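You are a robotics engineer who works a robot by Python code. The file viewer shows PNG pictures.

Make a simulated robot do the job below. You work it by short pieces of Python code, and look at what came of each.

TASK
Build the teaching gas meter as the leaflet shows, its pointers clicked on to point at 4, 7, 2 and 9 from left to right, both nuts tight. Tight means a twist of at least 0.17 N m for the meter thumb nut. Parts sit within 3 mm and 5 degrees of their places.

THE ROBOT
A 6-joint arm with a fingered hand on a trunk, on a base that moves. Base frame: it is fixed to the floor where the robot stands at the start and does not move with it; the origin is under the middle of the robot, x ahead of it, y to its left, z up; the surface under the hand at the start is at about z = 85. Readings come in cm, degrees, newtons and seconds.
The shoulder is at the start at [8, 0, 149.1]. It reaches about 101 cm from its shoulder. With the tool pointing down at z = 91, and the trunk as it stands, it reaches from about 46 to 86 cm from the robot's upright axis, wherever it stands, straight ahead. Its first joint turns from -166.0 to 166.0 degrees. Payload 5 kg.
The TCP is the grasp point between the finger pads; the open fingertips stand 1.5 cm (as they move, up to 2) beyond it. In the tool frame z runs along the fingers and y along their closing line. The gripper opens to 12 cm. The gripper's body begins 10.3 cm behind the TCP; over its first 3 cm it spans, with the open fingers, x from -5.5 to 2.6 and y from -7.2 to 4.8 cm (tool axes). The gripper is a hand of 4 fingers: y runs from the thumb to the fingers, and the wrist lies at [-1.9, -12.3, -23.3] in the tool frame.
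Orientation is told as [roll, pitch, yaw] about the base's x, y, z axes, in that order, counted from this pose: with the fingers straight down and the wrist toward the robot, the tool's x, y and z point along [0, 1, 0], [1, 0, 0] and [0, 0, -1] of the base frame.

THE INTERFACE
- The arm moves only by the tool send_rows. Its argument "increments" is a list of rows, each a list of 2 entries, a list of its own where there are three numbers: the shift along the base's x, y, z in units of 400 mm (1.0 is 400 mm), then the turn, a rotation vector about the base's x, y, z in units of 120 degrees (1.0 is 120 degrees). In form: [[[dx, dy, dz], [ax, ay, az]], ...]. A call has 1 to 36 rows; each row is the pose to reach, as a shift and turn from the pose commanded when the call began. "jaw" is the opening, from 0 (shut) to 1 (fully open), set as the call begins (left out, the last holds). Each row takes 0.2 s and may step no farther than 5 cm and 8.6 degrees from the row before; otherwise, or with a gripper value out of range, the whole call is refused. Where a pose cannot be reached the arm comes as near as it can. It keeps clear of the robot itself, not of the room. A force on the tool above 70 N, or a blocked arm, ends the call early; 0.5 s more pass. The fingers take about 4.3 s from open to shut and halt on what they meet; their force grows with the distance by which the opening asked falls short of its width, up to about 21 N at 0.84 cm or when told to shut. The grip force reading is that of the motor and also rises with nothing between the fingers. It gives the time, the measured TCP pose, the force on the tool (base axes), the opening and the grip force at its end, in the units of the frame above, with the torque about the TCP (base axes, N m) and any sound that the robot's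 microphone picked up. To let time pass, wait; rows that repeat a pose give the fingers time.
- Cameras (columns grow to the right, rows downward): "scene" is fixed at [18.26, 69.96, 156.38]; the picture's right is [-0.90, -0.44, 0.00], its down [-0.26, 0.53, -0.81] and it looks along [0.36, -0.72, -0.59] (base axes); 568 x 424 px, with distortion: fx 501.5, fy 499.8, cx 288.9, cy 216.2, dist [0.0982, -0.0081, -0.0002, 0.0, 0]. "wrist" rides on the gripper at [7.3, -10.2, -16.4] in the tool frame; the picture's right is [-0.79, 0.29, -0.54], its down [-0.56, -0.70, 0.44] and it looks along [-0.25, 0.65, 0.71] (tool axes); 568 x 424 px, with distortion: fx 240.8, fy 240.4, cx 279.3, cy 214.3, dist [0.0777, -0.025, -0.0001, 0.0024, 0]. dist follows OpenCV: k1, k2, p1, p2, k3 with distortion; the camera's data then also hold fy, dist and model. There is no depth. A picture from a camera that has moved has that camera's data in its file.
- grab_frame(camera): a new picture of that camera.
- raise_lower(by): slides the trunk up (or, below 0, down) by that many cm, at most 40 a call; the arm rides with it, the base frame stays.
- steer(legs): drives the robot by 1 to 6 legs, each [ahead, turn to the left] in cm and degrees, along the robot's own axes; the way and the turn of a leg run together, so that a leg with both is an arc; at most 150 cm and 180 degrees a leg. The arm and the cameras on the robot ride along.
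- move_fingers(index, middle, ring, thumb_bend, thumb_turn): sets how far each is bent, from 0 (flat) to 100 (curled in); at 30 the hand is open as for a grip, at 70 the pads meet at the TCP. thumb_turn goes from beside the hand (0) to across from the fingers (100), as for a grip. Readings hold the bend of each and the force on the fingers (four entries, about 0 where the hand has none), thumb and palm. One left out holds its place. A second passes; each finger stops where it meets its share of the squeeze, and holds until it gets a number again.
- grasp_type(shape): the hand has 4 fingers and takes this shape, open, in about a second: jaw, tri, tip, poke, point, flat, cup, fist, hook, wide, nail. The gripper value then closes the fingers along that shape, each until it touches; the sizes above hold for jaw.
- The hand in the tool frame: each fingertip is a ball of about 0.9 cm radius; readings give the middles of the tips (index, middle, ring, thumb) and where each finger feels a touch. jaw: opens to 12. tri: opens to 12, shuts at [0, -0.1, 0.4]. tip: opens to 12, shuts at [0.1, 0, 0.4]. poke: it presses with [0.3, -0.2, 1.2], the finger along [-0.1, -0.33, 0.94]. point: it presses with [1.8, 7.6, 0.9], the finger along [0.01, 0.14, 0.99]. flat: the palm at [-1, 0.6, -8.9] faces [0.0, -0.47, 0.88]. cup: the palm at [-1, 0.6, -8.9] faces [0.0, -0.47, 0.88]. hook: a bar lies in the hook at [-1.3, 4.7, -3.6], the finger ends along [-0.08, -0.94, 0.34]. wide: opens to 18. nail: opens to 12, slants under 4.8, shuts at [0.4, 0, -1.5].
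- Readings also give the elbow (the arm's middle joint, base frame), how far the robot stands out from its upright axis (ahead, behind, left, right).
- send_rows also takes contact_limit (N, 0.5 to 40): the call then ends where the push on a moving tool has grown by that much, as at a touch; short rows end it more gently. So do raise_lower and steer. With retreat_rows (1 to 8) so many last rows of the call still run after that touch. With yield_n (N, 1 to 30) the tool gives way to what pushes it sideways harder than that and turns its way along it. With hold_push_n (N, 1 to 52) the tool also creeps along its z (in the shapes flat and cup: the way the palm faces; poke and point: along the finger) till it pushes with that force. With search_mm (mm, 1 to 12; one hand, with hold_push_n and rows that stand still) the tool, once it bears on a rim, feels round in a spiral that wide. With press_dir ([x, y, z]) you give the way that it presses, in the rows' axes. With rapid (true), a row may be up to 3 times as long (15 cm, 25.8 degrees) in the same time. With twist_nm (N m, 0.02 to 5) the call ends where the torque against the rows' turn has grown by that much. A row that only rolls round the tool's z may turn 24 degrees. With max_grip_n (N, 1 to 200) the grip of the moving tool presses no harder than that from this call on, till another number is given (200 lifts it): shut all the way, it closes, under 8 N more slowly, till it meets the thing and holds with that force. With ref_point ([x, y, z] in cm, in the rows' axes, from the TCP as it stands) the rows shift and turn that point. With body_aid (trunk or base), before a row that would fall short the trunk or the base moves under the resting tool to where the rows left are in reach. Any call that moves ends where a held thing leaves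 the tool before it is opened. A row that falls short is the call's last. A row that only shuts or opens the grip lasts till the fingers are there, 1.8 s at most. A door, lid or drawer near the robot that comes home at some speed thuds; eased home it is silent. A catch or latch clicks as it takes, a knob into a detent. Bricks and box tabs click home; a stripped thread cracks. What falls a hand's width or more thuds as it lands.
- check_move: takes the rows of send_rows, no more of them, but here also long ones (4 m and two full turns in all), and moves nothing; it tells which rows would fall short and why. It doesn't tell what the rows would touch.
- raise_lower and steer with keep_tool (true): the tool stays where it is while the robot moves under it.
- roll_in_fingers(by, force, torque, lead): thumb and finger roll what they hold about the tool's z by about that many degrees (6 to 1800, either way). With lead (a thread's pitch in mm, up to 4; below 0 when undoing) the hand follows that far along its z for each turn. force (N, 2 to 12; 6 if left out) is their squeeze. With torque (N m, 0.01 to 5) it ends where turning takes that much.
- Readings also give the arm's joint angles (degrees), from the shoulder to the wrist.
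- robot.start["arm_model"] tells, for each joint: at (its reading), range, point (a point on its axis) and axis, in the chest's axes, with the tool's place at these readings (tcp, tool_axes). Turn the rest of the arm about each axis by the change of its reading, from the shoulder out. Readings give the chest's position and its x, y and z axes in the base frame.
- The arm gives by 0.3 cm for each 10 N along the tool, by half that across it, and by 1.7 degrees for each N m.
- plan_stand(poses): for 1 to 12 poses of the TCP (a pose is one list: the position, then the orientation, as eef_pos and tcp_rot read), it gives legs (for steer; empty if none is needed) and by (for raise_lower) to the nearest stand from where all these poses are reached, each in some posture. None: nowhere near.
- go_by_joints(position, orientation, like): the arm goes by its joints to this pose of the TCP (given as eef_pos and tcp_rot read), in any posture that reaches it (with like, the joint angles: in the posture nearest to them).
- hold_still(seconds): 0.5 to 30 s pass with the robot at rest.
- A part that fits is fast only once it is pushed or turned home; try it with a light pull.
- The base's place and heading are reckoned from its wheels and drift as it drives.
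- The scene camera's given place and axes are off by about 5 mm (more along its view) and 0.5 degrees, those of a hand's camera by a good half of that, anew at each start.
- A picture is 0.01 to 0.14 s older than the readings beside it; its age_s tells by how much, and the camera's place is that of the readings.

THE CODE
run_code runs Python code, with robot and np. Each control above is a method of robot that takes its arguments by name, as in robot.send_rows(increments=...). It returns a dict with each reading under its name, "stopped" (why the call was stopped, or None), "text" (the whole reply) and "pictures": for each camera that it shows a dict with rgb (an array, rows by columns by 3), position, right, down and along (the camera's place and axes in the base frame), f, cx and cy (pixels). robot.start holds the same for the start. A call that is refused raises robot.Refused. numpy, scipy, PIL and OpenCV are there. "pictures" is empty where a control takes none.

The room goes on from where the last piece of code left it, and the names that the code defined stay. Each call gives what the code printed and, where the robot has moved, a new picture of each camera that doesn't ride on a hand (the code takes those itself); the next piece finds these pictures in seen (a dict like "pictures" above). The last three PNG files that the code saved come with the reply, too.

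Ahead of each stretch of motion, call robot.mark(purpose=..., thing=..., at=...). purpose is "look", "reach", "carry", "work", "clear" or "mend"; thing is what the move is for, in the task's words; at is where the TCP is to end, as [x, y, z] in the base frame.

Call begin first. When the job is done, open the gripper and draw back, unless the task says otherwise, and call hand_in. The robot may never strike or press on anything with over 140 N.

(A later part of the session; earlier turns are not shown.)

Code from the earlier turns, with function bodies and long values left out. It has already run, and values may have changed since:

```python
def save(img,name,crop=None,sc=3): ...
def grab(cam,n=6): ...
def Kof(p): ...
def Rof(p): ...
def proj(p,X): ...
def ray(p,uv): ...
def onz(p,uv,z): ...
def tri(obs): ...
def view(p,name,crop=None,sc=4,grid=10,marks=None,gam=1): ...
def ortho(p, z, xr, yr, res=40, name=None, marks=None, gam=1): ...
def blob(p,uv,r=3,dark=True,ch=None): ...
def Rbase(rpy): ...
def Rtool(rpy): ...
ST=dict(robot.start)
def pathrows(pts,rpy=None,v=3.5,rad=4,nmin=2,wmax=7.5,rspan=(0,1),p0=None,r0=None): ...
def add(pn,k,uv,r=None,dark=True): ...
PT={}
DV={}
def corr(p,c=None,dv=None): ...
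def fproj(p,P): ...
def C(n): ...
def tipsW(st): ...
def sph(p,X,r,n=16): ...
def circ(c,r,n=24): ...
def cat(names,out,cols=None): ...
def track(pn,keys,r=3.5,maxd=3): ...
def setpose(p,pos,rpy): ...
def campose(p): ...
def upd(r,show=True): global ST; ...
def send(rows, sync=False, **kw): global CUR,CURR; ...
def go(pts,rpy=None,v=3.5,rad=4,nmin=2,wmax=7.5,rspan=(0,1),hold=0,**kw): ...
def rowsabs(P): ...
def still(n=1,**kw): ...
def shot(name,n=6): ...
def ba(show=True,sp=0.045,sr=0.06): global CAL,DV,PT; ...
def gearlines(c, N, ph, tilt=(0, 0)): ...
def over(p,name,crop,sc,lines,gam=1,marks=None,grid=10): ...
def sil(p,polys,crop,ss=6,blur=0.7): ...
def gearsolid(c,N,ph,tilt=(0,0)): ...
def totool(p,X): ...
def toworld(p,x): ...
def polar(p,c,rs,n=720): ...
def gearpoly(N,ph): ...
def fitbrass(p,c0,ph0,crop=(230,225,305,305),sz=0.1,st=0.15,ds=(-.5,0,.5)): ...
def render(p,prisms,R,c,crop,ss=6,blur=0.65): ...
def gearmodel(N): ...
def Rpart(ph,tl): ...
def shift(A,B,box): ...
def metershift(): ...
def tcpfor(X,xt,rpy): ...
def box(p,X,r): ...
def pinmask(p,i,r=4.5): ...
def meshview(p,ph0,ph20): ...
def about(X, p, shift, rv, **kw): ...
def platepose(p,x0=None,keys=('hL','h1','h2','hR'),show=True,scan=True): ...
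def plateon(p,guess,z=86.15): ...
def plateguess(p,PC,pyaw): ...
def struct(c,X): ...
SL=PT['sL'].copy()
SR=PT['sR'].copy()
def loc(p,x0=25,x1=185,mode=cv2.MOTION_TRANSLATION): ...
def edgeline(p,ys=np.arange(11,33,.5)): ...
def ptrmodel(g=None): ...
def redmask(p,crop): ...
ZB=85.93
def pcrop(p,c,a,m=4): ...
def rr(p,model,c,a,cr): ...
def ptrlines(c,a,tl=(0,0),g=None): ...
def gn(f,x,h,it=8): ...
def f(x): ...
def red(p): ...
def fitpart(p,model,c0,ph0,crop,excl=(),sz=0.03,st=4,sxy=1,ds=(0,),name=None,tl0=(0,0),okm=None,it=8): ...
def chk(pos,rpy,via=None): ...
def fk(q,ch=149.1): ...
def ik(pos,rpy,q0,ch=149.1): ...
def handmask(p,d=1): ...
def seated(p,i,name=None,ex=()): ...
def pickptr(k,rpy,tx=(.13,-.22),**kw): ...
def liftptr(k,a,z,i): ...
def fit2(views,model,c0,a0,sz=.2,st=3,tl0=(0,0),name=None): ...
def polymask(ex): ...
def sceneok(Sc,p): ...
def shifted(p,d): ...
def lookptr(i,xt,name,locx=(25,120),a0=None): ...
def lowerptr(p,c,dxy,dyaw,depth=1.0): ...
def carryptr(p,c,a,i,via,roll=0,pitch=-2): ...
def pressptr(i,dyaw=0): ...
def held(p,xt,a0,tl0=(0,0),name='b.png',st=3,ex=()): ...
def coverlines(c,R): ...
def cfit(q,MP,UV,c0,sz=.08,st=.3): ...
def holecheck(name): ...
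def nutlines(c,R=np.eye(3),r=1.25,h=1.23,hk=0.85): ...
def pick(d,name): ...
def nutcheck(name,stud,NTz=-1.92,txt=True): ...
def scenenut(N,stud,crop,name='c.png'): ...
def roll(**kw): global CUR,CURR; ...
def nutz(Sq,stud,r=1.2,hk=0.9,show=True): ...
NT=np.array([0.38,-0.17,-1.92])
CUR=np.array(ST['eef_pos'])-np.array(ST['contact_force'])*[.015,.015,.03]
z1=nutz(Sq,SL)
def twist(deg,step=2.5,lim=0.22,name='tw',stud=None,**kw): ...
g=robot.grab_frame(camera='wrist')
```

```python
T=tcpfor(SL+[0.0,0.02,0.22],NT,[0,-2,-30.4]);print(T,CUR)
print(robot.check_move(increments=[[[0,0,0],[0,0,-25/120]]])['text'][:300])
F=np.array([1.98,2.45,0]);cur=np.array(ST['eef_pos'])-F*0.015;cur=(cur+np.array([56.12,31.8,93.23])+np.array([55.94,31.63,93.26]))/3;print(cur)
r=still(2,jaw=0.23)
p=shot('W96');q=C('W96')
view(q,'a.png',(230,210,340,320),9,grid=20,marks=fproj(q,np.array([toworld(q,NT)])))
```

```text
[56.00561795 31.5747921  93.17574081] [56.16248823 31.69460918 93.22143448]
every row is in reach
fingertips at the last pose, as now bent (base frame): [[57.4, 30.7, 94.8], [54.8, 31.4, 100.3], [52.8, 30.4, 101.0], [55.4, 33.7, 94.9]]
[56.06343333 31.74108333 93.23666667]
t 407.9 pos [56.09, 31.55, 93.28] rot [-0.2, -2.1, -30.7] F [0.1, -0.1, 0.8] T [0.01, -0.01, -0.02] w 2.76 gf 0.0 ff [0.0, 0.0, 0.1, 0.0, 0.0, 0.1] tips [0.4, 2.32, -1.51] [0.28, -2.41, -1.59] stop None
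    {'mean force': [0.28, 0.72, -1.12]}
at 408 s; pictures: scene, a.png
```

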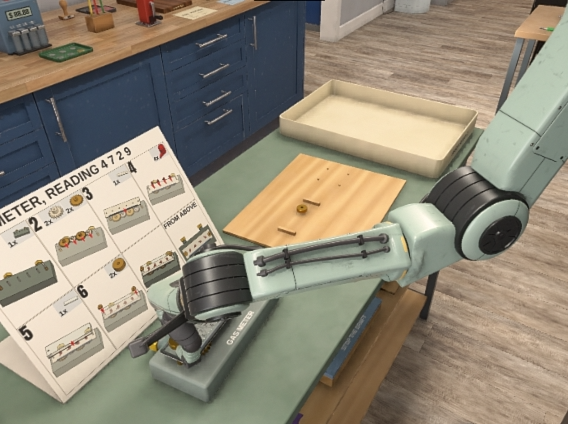

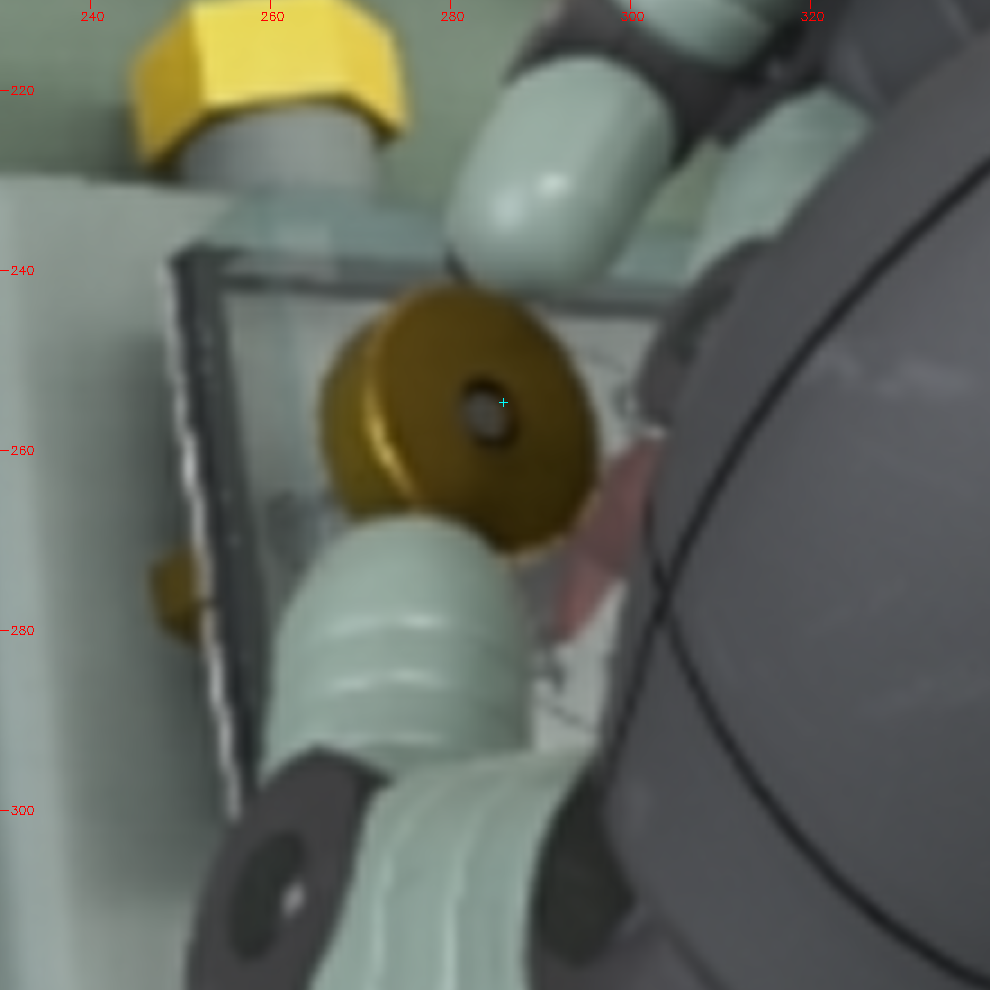

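```python
dd=Rtool(ST['tcp_rot'])@np.array([0.02,-0.07,0.06])
r=send([[(dd/40).tolist(),[0,0,0]]]*5,jaw=0,max_grip_n=20)
r=twist(24,step=3,lim=0.23,name='W97')
```

```text
t 410.4 pos [55.97, 31.71, 93.29] rot [-0.2, -2.1, -30.7] F [0.2, -0.7, 2.2] T [0.03, 0.02, -0.02] w 1.87 gf 9.4 ff [8.5, 0.0, 0.0, 0.1, 8.6, 0.0] tips [0.4, 1.85, -1.5] [0.41, -2.1, -1.58] stop None
    {'mean force': [0.57, 0.16, 0.02], 'touch': [[0.29, 1.2, -1.51], None, None, [0.33, -1.21, -1.62]]}
t 412.3 pos [55.85, 31.67, 93.37] rot [0.0, -1.6, -54.3] F [1.8, 0.7, 1.7] T [0.02, 0.03, 0.14] w 1.82 gf 20.1 ff [20.1, 0.0, 0.0, 0.1, 19.6, 0.0] tips [0.38, 1.65, -1.55] [0.02, -2.02, -1.76] stop None
    {'touch': [[0.4, 1.02, -1.66], None, None, [0.12, -1.27, -1.71]]}
torque about stud 0.148
at 412 s; pictures: scene, a.png
```

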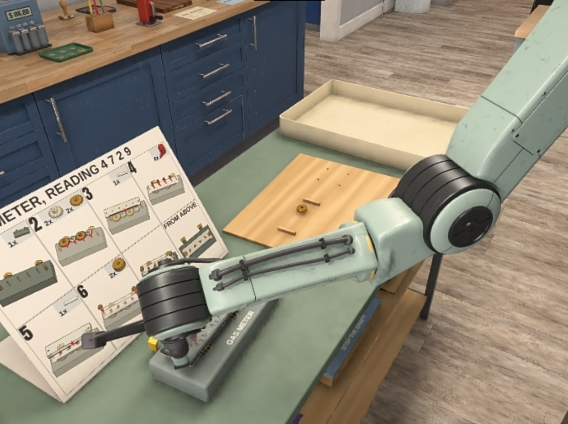

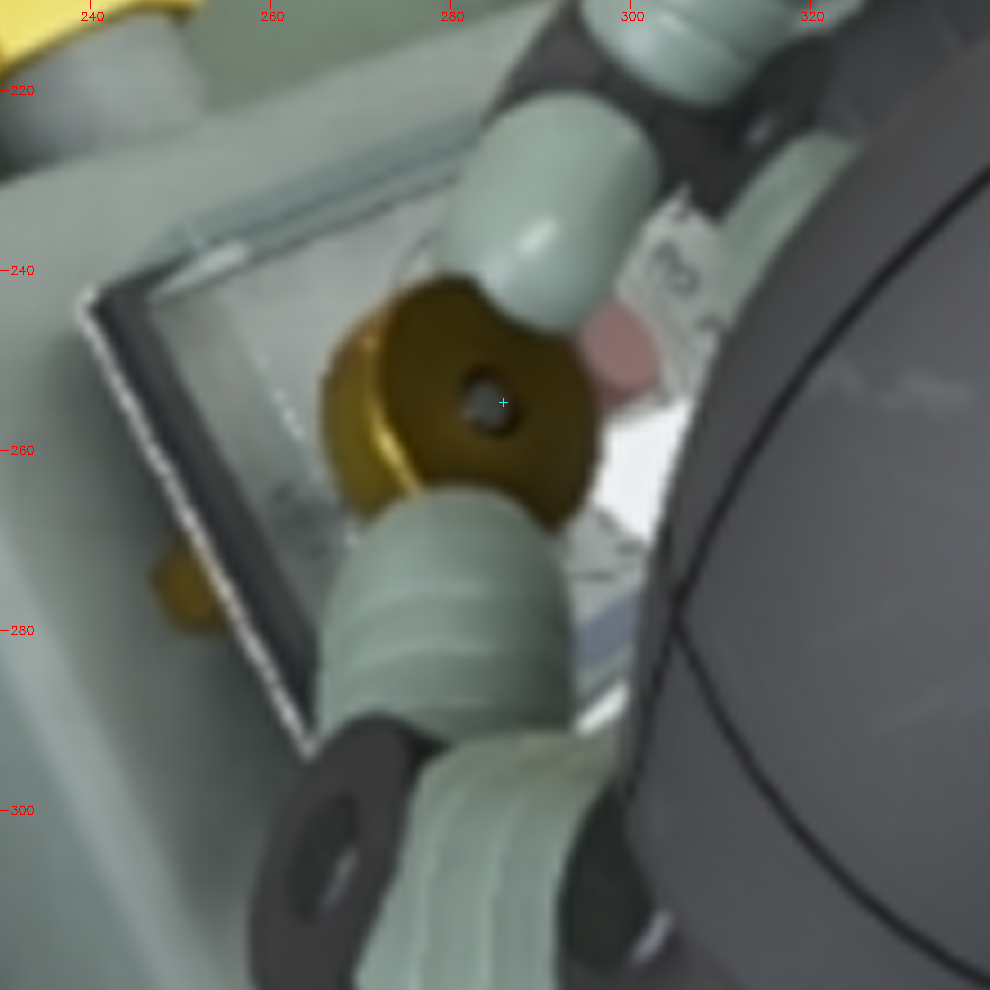

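```python
r=still(1,jaw=0.25)
rpy=[0,-2.5,15]
T3=np.array([SL[0],SL[1]+0.02,95.42])
robot.mark(purpose='reach',thing='first thumb nut',at=T3.round(2).tolist())
r=go([CUR+[0,0,2],T3+[0,0,1.3]],rpy,v=2,rad=1,rspan=(.12,1))
upd(robot.grasp_type(shape='tri'))
r=send([[[0,0,-0.6*f/40],[0,0,0]] for f in np.linspace(.1,1,12)],jaw=0.27)
p=shot('W98');q=C('W98');print(loc(q),p['tcp'],ST['fingertips'])
S=grab('scene',8);Sq=corr(S,None,DV['S0']);z2=nutz(Sq,SL)
over(q,'a.png',(220,210,330,320),9,nutlines(SL+[0,0,z1],r=1.2,hk=.9),grid=20)
view(Sq,'c.png',(140,290,220,370),12)
```

```text
t 413.8 pos [55.87, 31.6, 93.28] rot [-0.1, -1.8, -54.3] F [-1.3, -0.5, 0.1] T [0.0, -0.02, 0.04] w 2.98 gf 0.0 ff [0.0, 0.0, 0.0, 0.1, 0.0, 0.0] tips [0.43, 2.41, -1.48] [0.22, -2.49, -1.7] stop None
    {'mean force': [0.92, 0.06, 0.93]}
t 417.4 pos [55.82, 31.99, 96.62] rot [0.2, -2.4, 14.9] F [0.0, -0.4, -0.2] T [-0.01, 0.03, 0.01] w 2.98 gf 0.0 ff [0.0, 0.0, 0.0, 0.0, 0.0, 0.0] tips [0.43, 2.41, -1.48] [0.22, -2.49, -1.7] stop None
t 418.3 pos [55.82, 31.97, 96.61] rot [0.2, -2.4, 14.9] F [0.0, 0.0, 0.6] T [-0.01, -0.01, 0.01] w 11.08 gf 0.0 ff [0.0, 0.0, 0.0, 0.1, 0.0, 0.0] tips [1.01, 6.42, 0.47] [0.15, -6.79, 0.28] stop None
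t 422.3 pos [55.81, 32.06, 96.21] rot [0.2, -2.4, 14.9] F [0.4, -0.8, 0.3] T [0.0, 0.01, -0.01] w 3.08 gf 0.1 ff [0.0, 0.0, 0.0, 0.0, 0.1, 0.0] tips [1.08, 2.5, 0.55] [0.01, -2.63, 0.39] stop None
(array([ 0.048, -0.035]), 0.981) [55.72613147 32.00362502 96.18327329] [[1.08, 2.5, 0.55], [-1.13, 2.54, 0.47], [-3.26, -0.78, -6.51], [0.01, -2.63, 0.39]]
nut top over stud top [0.12  0.128] 0.124
at 422 s; pictures: scene, a.png, c.png
```

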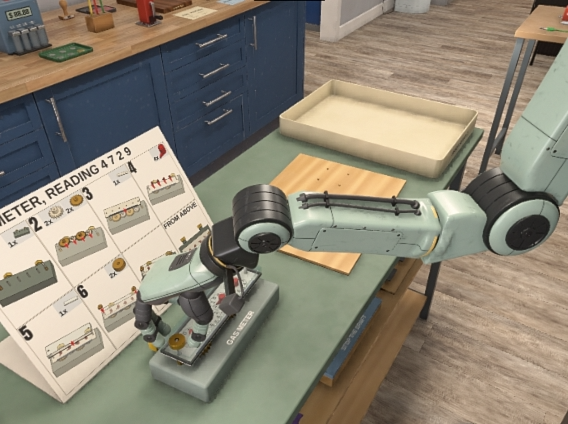

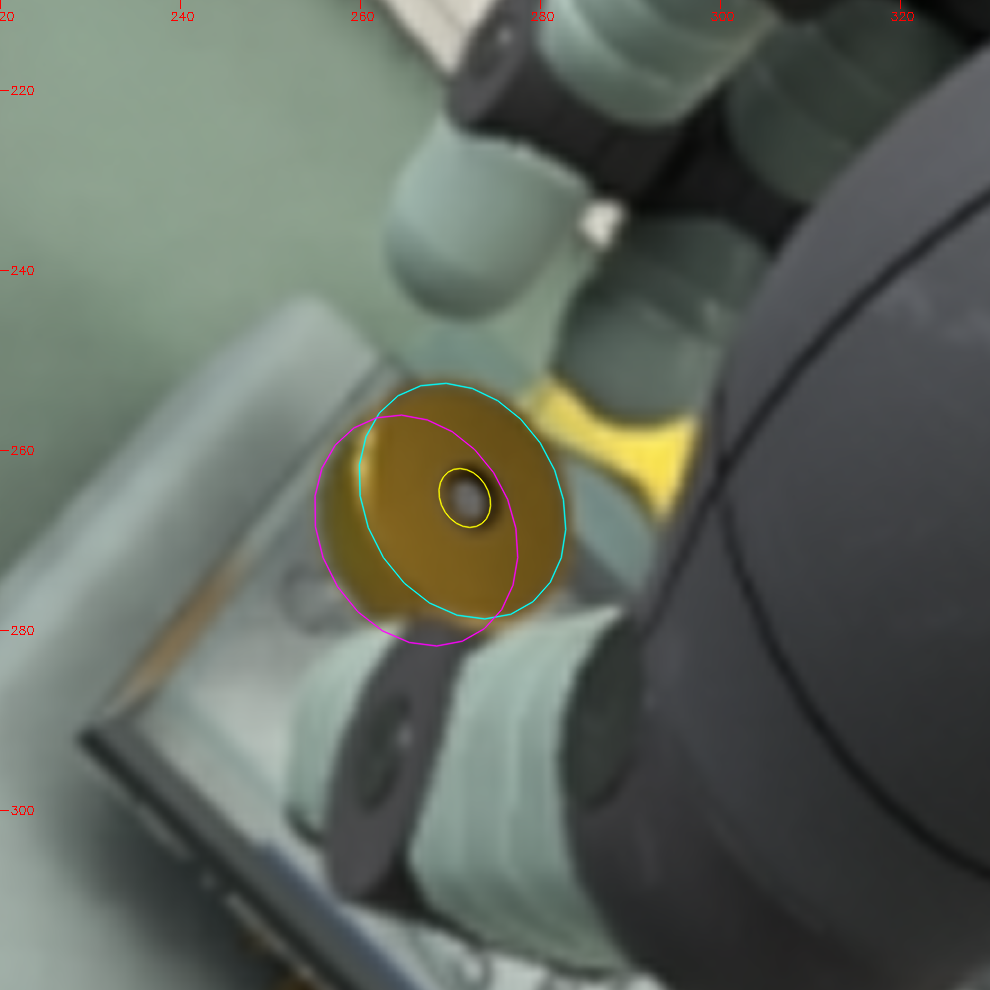

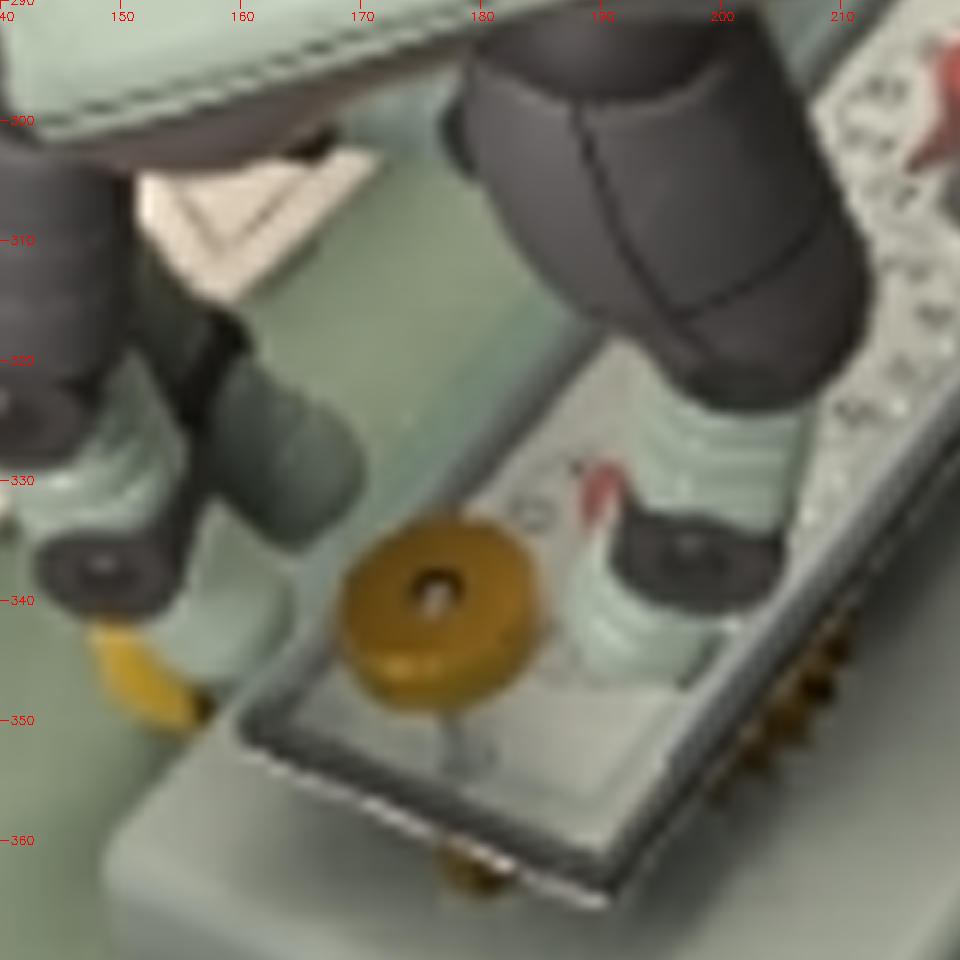

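```python
Nn=np.array(onz(q,[272.3,265.2],95.0)).ravel();d=Nn-p['tcp'];print(d)
r=send([[[d[0]*f/40,d[1]*f/40,-z/40],[0,0,0]] for f,z in((.5,.1),(1,.25),(1,.42),(1,.58),(1,.7),(1,.8),(1,.88),(1,.95))],jaw=0.195,contact_limit=2)
print(ST['fingertips'])
p=shot('W99');q=C('W99')
view(q,'a.png',(220,210,330,320),9,grid=20,marks=fproj(q,np.array([toworld(q,[0,0,0.35])])))
```

```text
[ 0.32626716 -0.05050758 -1.18327329]
t 423.7 pos [56.1, 31.98, 95.76] rot [0.2, -2.4, 14.9] F [1.0, 0.2, -0.5] T [0.04, -0.01, 0.0] w 2.46 gf 0.0 ff [0.0, 0.0, 0.1, 0.1, 0.0, 0.0] tips [1.1, 2.16, 0.44] [-0.07, -2.27, 0.35] stop stopped in row 4: the force on the tool changed by as much as was asked; the commanded pose now lies on the row's line, as far along as the tool got
    {'stopped in row 4': "the force on the tool changed by as much as was asked; the commanded pose now lies on the row's line, as far along as the tool got"}
[[1.1, 2.16, 0.44], [-1.09, 2.0, 0.43], [-3.26, -0.78, -6.51], [-0.07, -2.27, 0.35]]
at 424 s; pictures: scene, a.png
```

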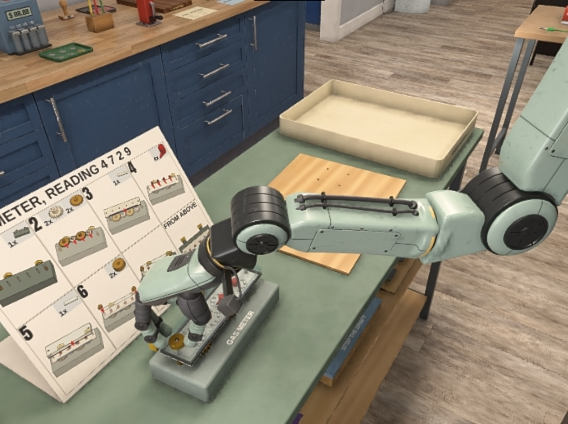

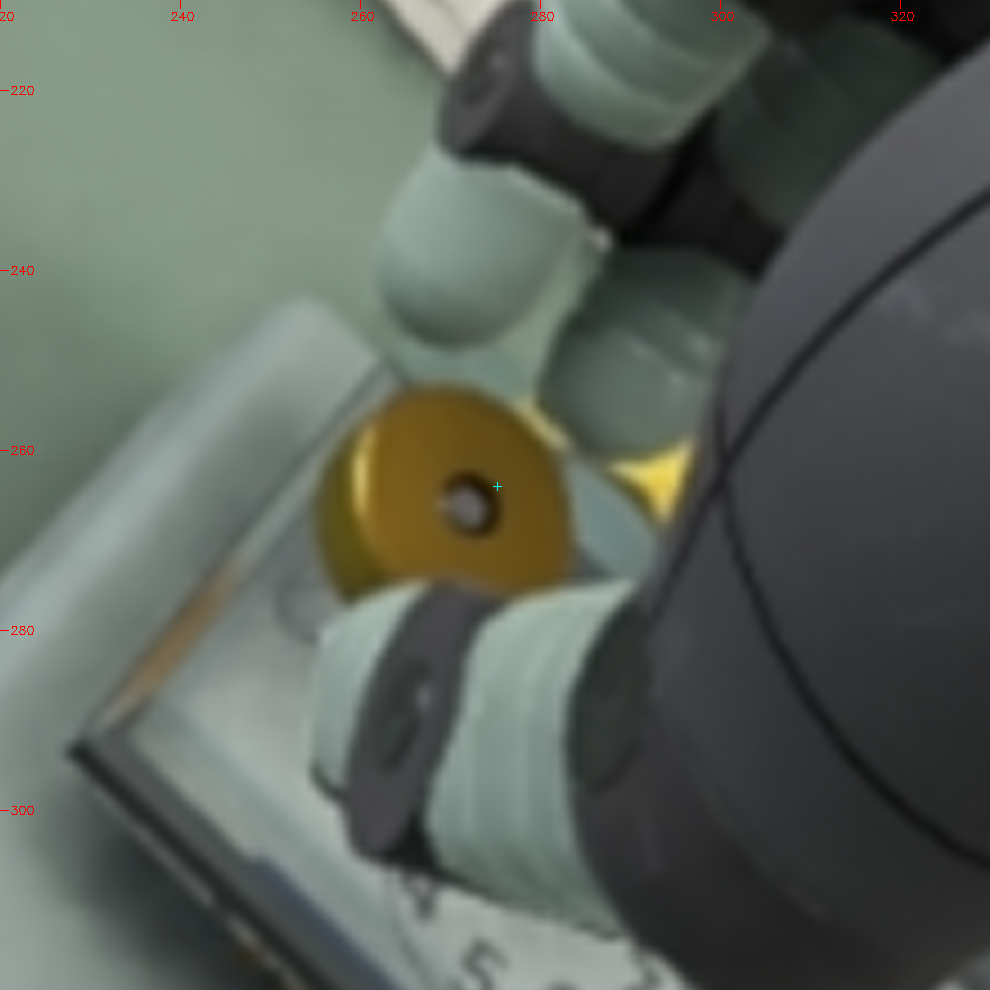

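```python
r=send([[[-0.05/40,0,-0.15/40],[0,0,0]]]*3,hold_push_n=2)
print(ST['fingertips'])
p=shot('W100');q=C('W100')
view(q,'a.png',(220,210,330,320),9,grid=20,marks=fproj(q,np.array([toworld(q,[0,0,0.35])])))
```

```text
t 424.6 pos [56.17, 32.1, 95.44] rot [0.2, -2.4, 14.9] F [0.0, -1.1, 0.2] T [0.02, -0.05, -0.04] w 2.46 gf 0.1 ff [0.1, 0.1, 0.1, 0.0, 0.2, 0.0] tips [1.1, 2.16, 0.44] [-0.07, -2.27, 0.35] stop None
    {'mean force': [-0.06, 0.08, -0.27]}
[[1.1, 2.16, 0.44], [-1.09, 2.0, 0.43], [-3.26, -0.78, -6.51], [-0.07, -2.27, 0.35]]
at 425 s; pictures: scene, a.png
```

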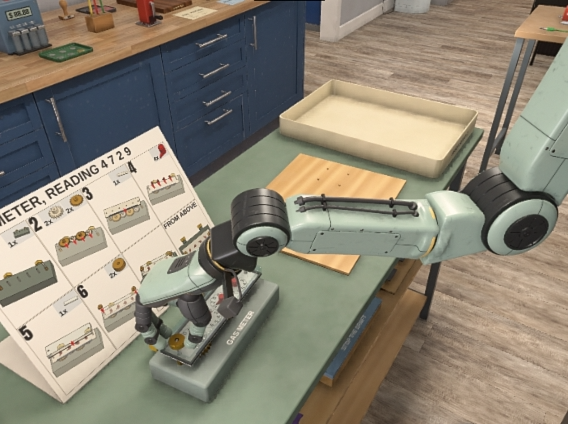

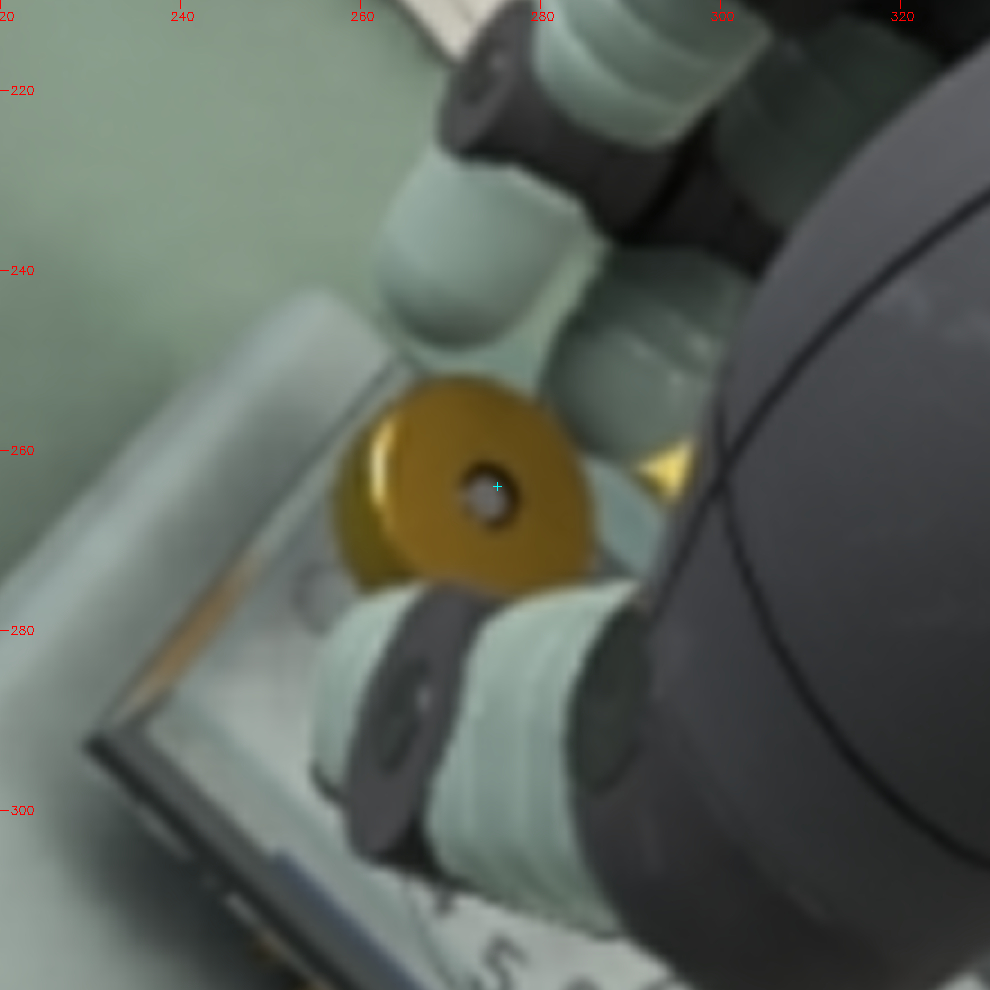

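```python
robot.mark(purpose='work',thing='first thumb nut',at=T3.round(2).tolist())
r=send([[[-0.06/40,-0.03/40,-0.03/40],[0,0,0]]]*9,jaw=0,max_grip_n=200)
print(ST['fingertips'])
p=shot('W101');q=C('W101')
view(q,'a.png',(220,210,330,320),9,grid=20,marks=fproj(q,np.array([toworld(q,[0,0,0.35])])))
```

```text
t 427.3 pos [56.16, 32.1, 95.4] rot [0.2, -2.4, 14.9] F [-0.5, -0.6, 0.1] T [0.0, 0.01, 0.03] w 1.84 gf 14.9 ff [6.4, 7.4, 0.1, 0.0, 12.6, 0.0] tips [1.05, 1.55, 0.4] [-0.03, -2.06, 0.3] stop None
    {'mean force': [0.11, 0.46, -0.08], 'touch': [[0.8, 0.91, 0.4], [-0.85, 0.87, 0.42], None, [0.01, -1.22, 0.27]]}
[[1.05, 1.55, 0.4], [-1.13, 1.56, 0.36], [-3.26, -0.5, -7.81], [-0.03, -2.06, 0.3]]
at 427 s; pictures: scene, a.png
```

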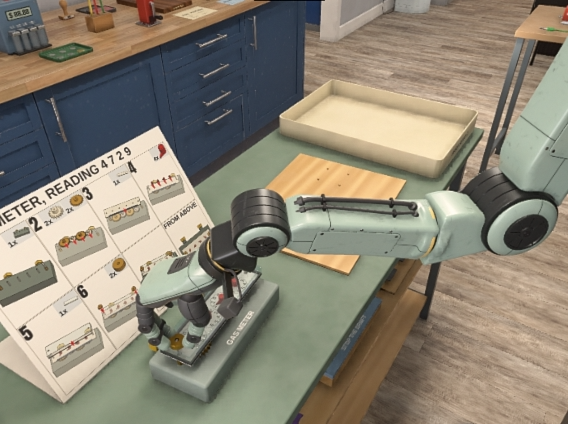

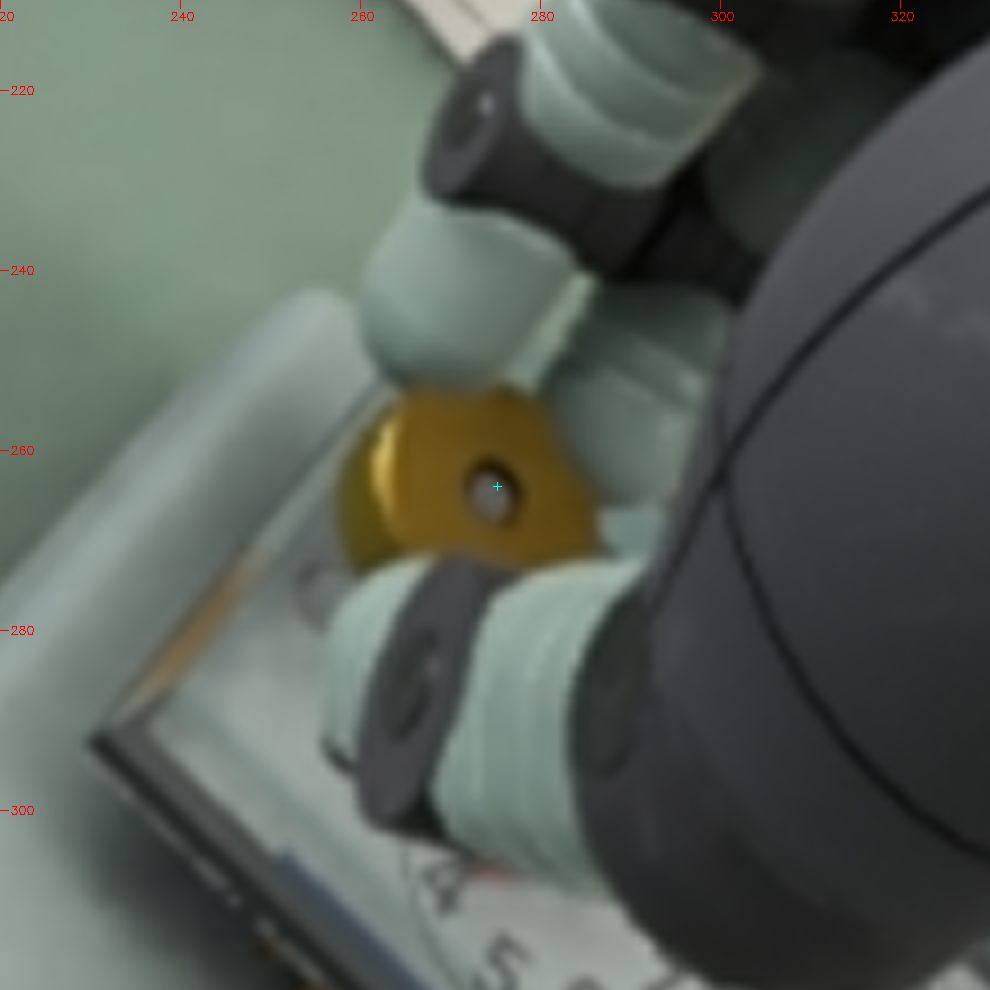

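```python
def twist3(deg,step=2.5,lim=0.25,name='tw',wait=2):
    off=Rtool(ST['tcp_rot'])@np.array([-0.02,-0.04,0.4]);n=int(round(deg/step))
    r=send([[[0,0,0],[0,0,-0.3*(i+1)/120]] for i in range(wait)]+[[[0,0,0],[0,0,-step*(i+1)/120]] for i in range(n)],ref_point=off.tolist(),twist_nm=lim)
    print(ST['fingertips'])
    p=shot(name);q=C(name)
    view(q,'a.png',(220,210,330,320),9,grid=20,marks=fproj(q,np.array([toworld(q,[0,0,0.35])])))
    return r
r=twist3(30,name='W102')
```

```text
t 431.4 pos [56.09, 32.23, 95.43] rot [-0.2, -2.5, -14.5] F [-0.4, 4.8, 0.4] T [0.01, -0.01, 0.22] w 1.55 gf 21.0 ff [12.9, 13.4, 0.0, 0.0, 18.0, 0.0] tips [1.17, 1.29, 0.43] [0.14, -1.86, 0.3] stop None
    {'touch': [[0.71, 1.03, 0.42], [-0.83, 1.13, 0.42], None, [0.09, -1.22, 0.33]]}
[[1.17, 1.29, 0.43], [-1.12, 1.65, 0.48], [-3.26, -0.5, -7.81], [0.14, -1.86, 0.3]]
at 431 s; pictures: scene, a.png
```

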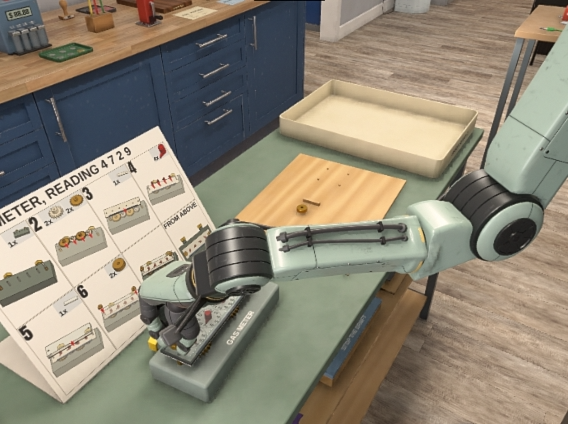

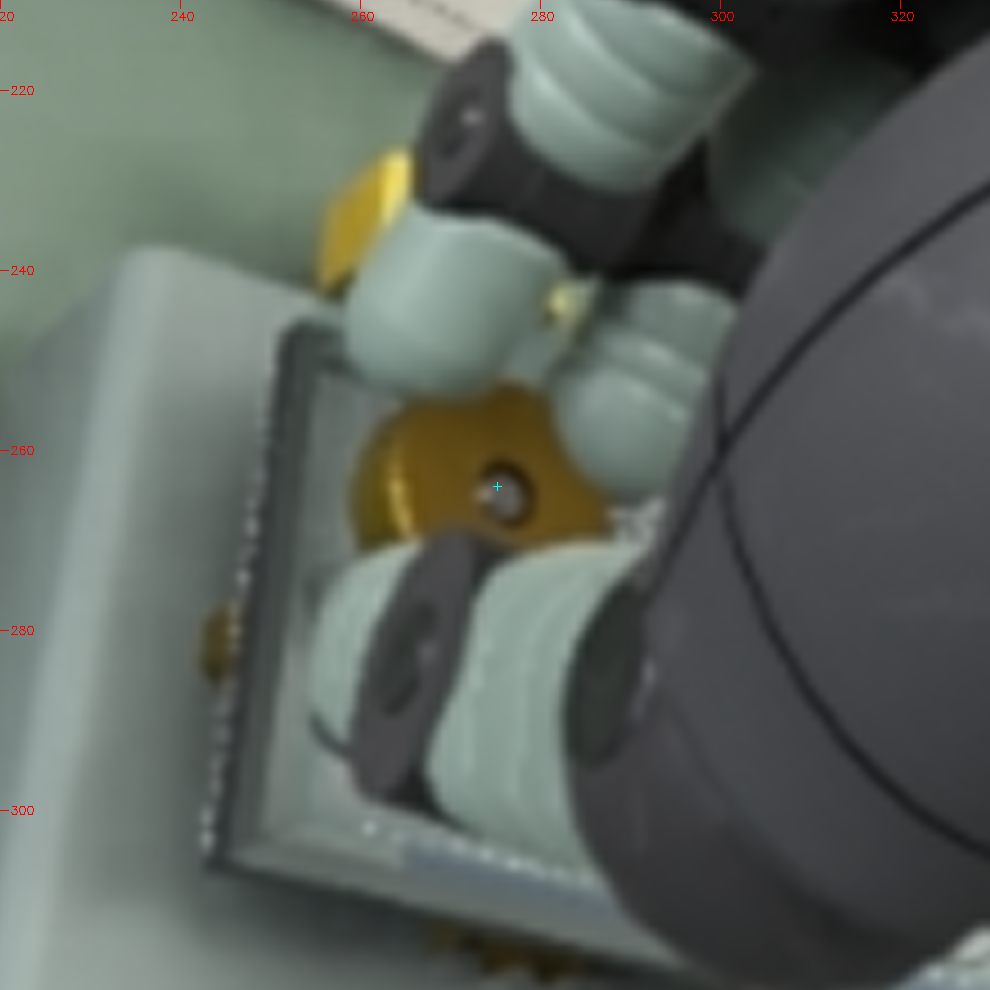

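```python
robot.mark(purpose='clear',thing='first thumb nut',at=[56,27,99.3])
r=still(1,jaw=0.24)
r=go([CUR+[0,0,3],[56,27,99.3]],[0,-2,-5],v=2.5,rad=2,rspan=(.2,1))
p=shot('W103');q=C('W103');print(loc(q))
S=grab('scene',8);Sq=corr(S,None,DV['S0']);z2=nutz(Sq,SL)
view(q,'b.png',(150,180,400,400),4,grid=20)
NP=np.array([0.38,-0.15,-1.5]);rpy=[0,-2,0]
T=tcpfor([PT['n2'][0]-0.05,PT['n2'][1],ZB+0.9],NP,rpy);print(T)
robot.mark(purpose='reach',thing='second thumb nut',at=T.round(2).tolist())
upd(robot.grasp_type(shape='nail'))
r=go([[56.5,6,99],[57.5,-9,96.5],T+[0,0,6.5],T+[0,0,2.3]],rpy,v=3.5,rad=5,jaw=0.30)
p=shot('W104');q=C('W104')
over(q,'a.png',(200,190,360,350),6,nutlines(PT['n2'],r=1.2,hk=.9),grid=20)
uv=blob(q,fproj(q,np.array([PT['n2']]))[0],4);N=np.array(onz(q,uv,87.16)).ravel();print(uv,N,p['tcp'],CUR)
T=tcpfor([N[0],N[1],ZB+0.9],NP,rpy);d=T-p['tcp'];print(d)
```

```text
t 433.3 pos [55.95, 32.13, 95.49] rot [0.0, -2.5, -14.6] F [0.3, 0.4, -0.1] T [0.01, -0.04, -0.02] w 3.04 gf 0.1 ff [0.0, 0.0, 0.0, 0.0, 0.0, 0.1] tips [1.15, 2.3, 0.35] [0.0, -2.52, 0.33] stop None
    {'mean force': [0.35, 1.2, -0.16]}
t 434.8 pos [55.8, 26.91, 99.21] rot [-0.1, -2.1, -5.3] F [0.0, 0.4, -0.4] T [0.0, 0.02, -0.01] w 3.05 gf 0.0 ff [0.1, 0.0, 0.0, 0.0, 0.1, 0.1] tips [1.15, 2.3, 0.35] [0.0, -2.52, 0.33] stop None
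(array([-0.056,  0.107]), 0.99)
nut top over stud top [0.109 0.129] 0.119
[ 58.02847643 -18.73796357  85.33614868]
t 435.7 pos [55.82, 26.91, 99.26] rot [-0.1, -2.3, -5.4] F [-0.3, -0.1, -0.4] T [-0.02, 0.01, 0.05] w 11.36 gf 0.0 ff [0.0, 0.0, 0.0, 0.0, 0.0, 0.0] tips [0.05, 6.82, 0.36] [0.06, -6.83, 0.33] stop None
t 440.4 pos [57.92, -18.85, 87.63] rot [0.0, -2.0, -0.2] F [0.1, -1.3, -0.7] T [0.0, -0.01, 0.0] w 3.67 gf 0.1 ff [0.0, 0.1, 0.1, 0.0, 0.0, 0.0] tips [0.24, 2.83, -1.49] [0.29, -2.84, -1.58] stop None
[268.88504418 261.51113426] [ 57.95861137 -18.3163228   87.16      ] [ 57.98048099 -18.88607677  87.6521691 ] [ 58.00135732 -18.76597268  87.63461151]
[ 0.18038824  0.18975398 -2.31602041]
at 440 s; pictures: scene, b.png, a.png
```

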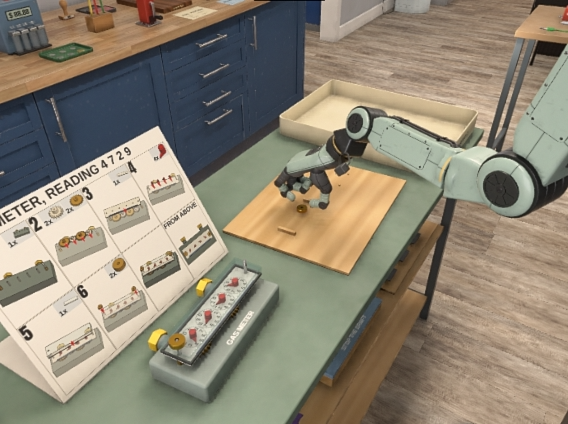

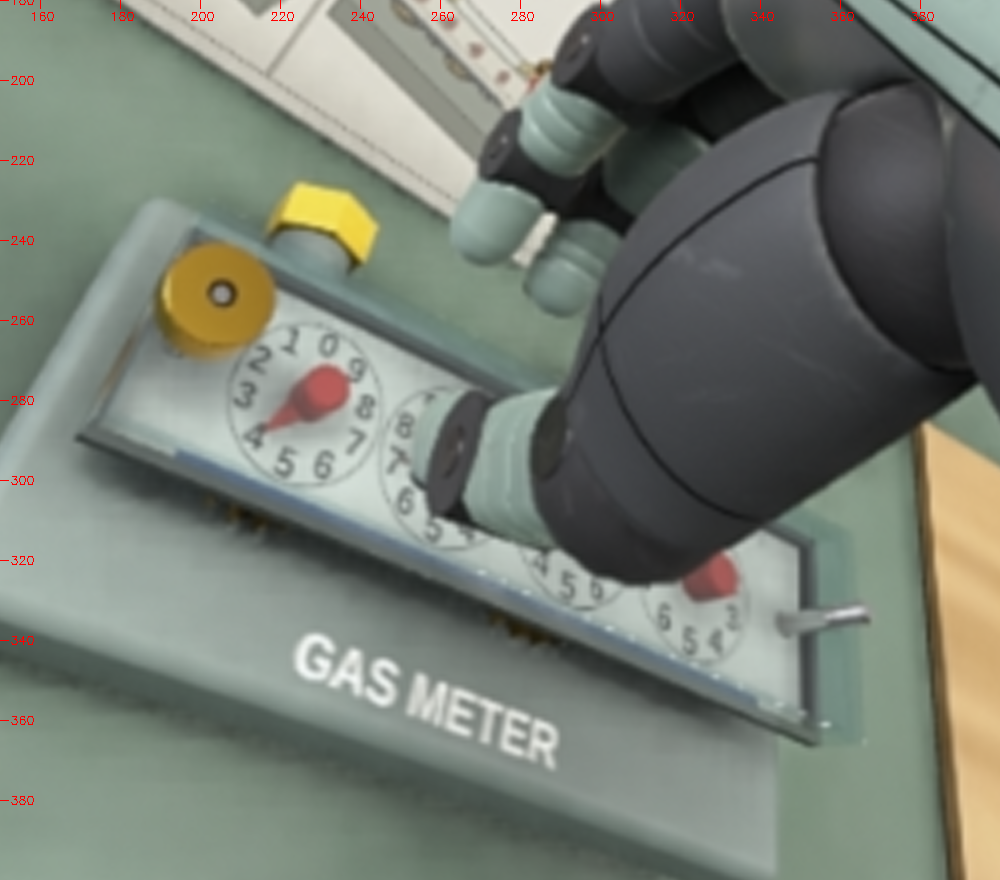

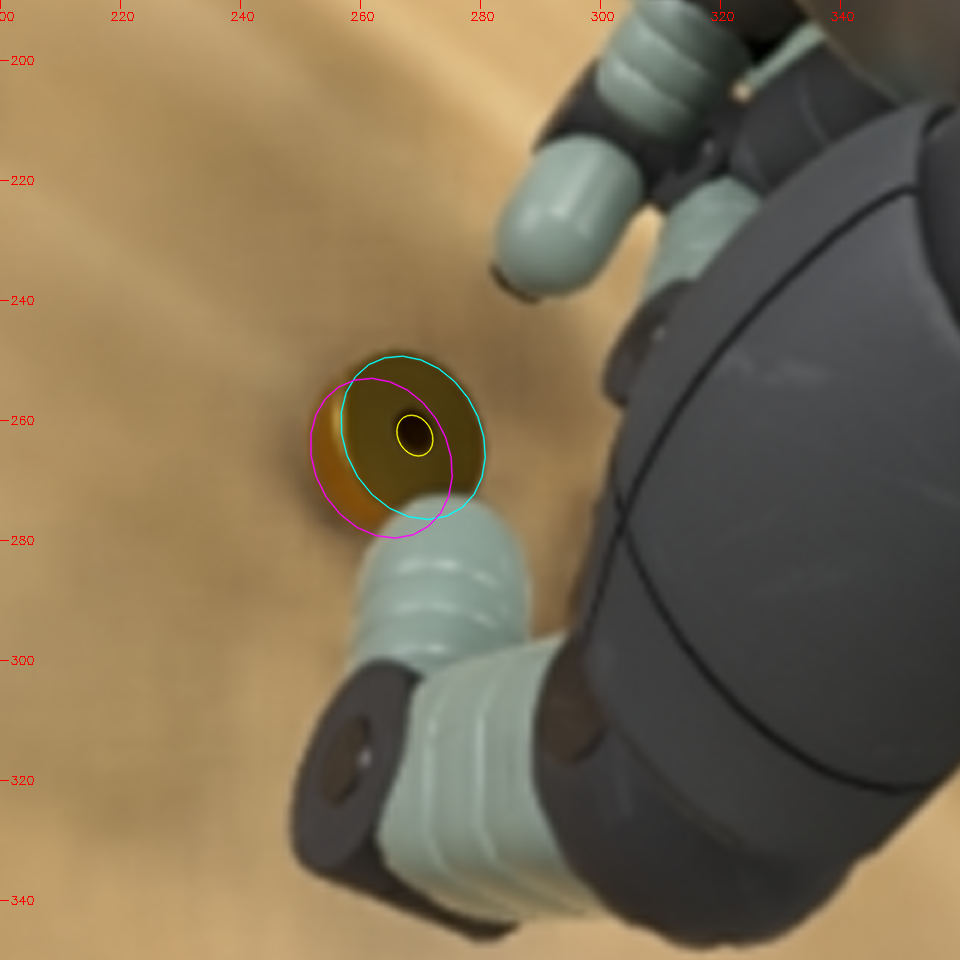

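```python
d=d*[0.9,0.85,1]
r=send([[[d[0]*f/40,d[1]*f/40,z/40],[0,0,0]] for f,z in ((.6,-.45),(1,-.95),(1,-1.45),(1,d[2]+.4),(1,d[2]+.15),(1,d[2]-.05))],contact_limit=3.5)
if ST['contact_force'][2]<1.5: r=still(1,hold_push_n=3)
assert ST['eef_pos'][2]<85.5
r=still(2,jaw=0,max_grip_n=7,hold_push_n=3)
p=shot('W105');q=C('W105')
uv=blob(q,[286,255],4);N=np.array(onz(q,uv,87.16)).ravel();NT=totool(q,N);print(uv,NT)
T=tcpfor(SR+[0,0,1.23],NT,rpy);print(T)
if 1.6<ST['width']<2.2 and ST['finger forces'][0]>4:
    robot.mark(purpose='carry',thing='second thumb nut',at=(T-[0,0,.55]).round(2).tolist())
    r=send([[[0,0,z/40],[0,0,0]] for z in (.4,1.1,1.9,2.7)])
p=shot('W106');q=C('W106');print(blob(q,[286,255],4))
over(q,'a.png',(220,190,360,330),7,nutlines(toworld(q,NT),r=1.2,hk=.9),grid=20)
```

```text
t 441.8 pos [58.21, -18.71, 85.32] rot [0.0, -2.0, -0.3] F [-0.2, 0.2, 1.7] T [0.01, 0.07, -0.02] w 3.67 gf 0.1 ff [0.0, 0.0, 0.0, 0.0, 2.1, 0.1] tips [0.24, 2.83, -1.49] [0.26, -2.77, -1.7] stop None
    {'touch': [None, None, None, [0.33, -2.89, -0.75]]}
t 443.7 pos [58.05, -18.76, 85.28] rot [0.0, -2.0, -0.3] F [-0.8, 0.1, 3.0] T [0.01, 0.06, 0.0] w 1.91 gf 6.8 ff [7.0, 0.0, 0.0, 0.0, 9.9, 0.0] tips [0.38, 1.65, -1.56] [0.24, -2.1, -1.65] stop None
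    {'mean force': [-1.08, 0.16, 3.24], 'touch': [[0.47, 1.1, -1.46], None, None, [0.3, -1.6, -1.32]]}
[284.68714068 254.37612249] [ 0.44787875 -0.15246089 -1.83608654]
[56.18182804 10.93654563 94.26872315]
t 445.0 pos [58.25, -18.72, 87.82] rot [0.0, -2.0, -0.3] F [-0.7, 0.3, -0.5] T [-0.01, 0.02, -0.02] w 1.85 gf 6.9 ff [6.7, 0.0, 0.1, 0.0, 6.7, 0.0] tips [0.38, 1.65, -1.56] [0.21, -2.01, -1.6] stop None
    {'touch': [[0.45, 1.03, -1.46], None, None, [0.15, -1.45, -1.62]]}
[284.90079732 255.28844736]
at 445 s; pictures: scene, a.png
```

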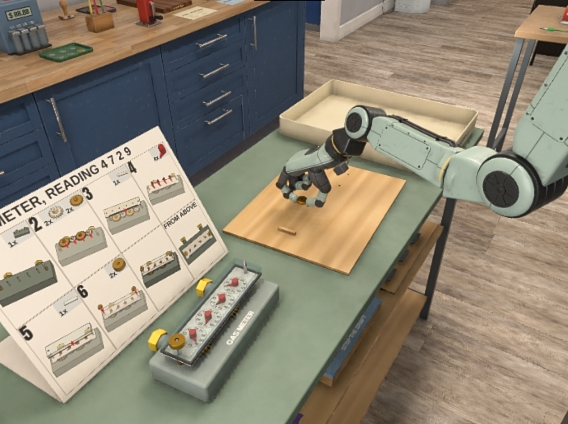

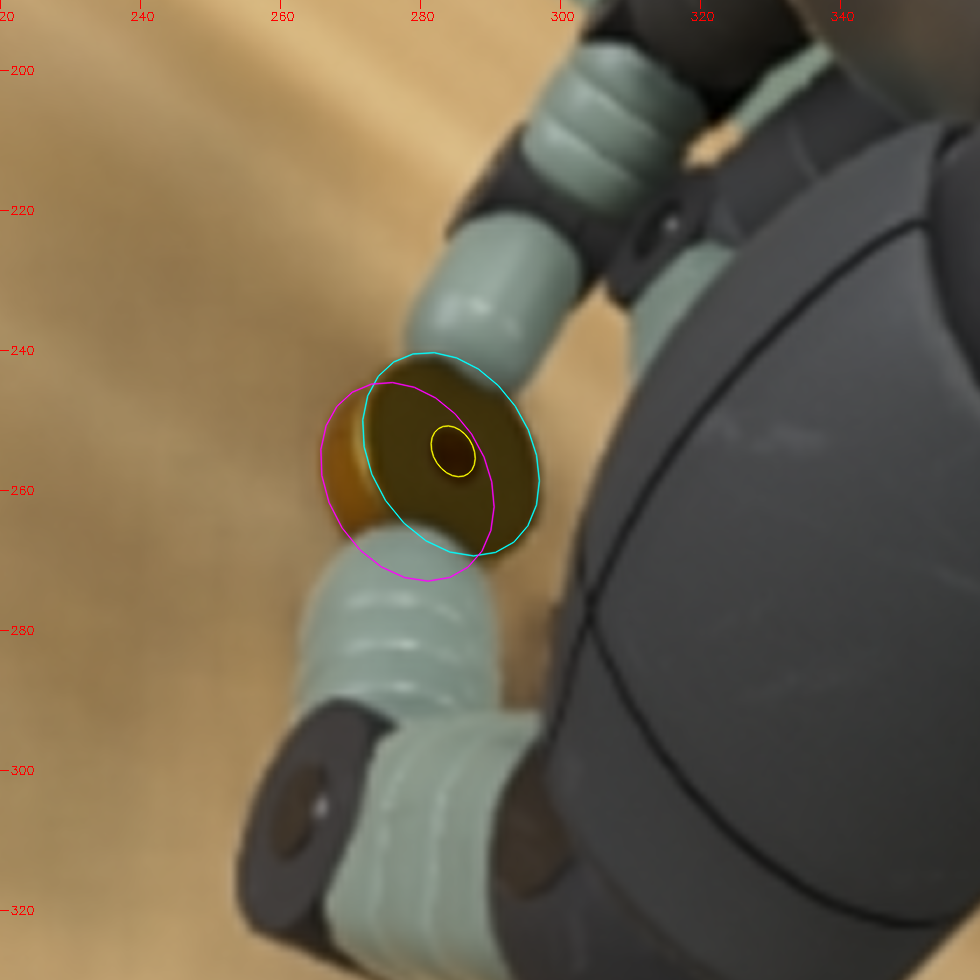

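```python
NT=totool(q,np.array(onz(q,[284.9,255.3],toworld(q,[0.4,-0.2,-1.87])[2])).ravel());print(NT)
rpy=[0,-2,-0.2]
T=tcpfor(SR+[0,0,1.23],NT,rpy);print(T)
r=go([CUR+[0,0,3],[57.3,-5,97.2],T+[0,0,3.2],T+[0,0,1.8]],rpy,v=3.5,rad=5)
q,N=nutcheck('W107',SR)
Sq=scenenut(N,SR,(205,215,285,295))
```

```text
[ 0.42212348 -0.23945665 -1.87139829]
[56.26852783 10.96124014 94.23646902]
t 448.3 pos [56.35, 11.1, 96.06] rot [0.0, -2.0, -0.3] F [0.3, -0.5, -0.9] T [0.0, 0.0, -0.04] w 1.85 gf 6.9 ff [6.7, 0.0, 0.1, 0.0, 6.7, 0.0] tips [0.38, 1.65, -1.56] [0.21, -2.01, -1.6] stop None
    {'touch': [[0.48, 1.02, -1.56], None, None, [0.17, -1.39, -1.6]]}
loc [0.029 0.123] 0.971
uv [284.54584083 254.71301982] nut-stud [0.02 0.15 3.07]
at 448 s; pictures: scene, a.png, c.png
```

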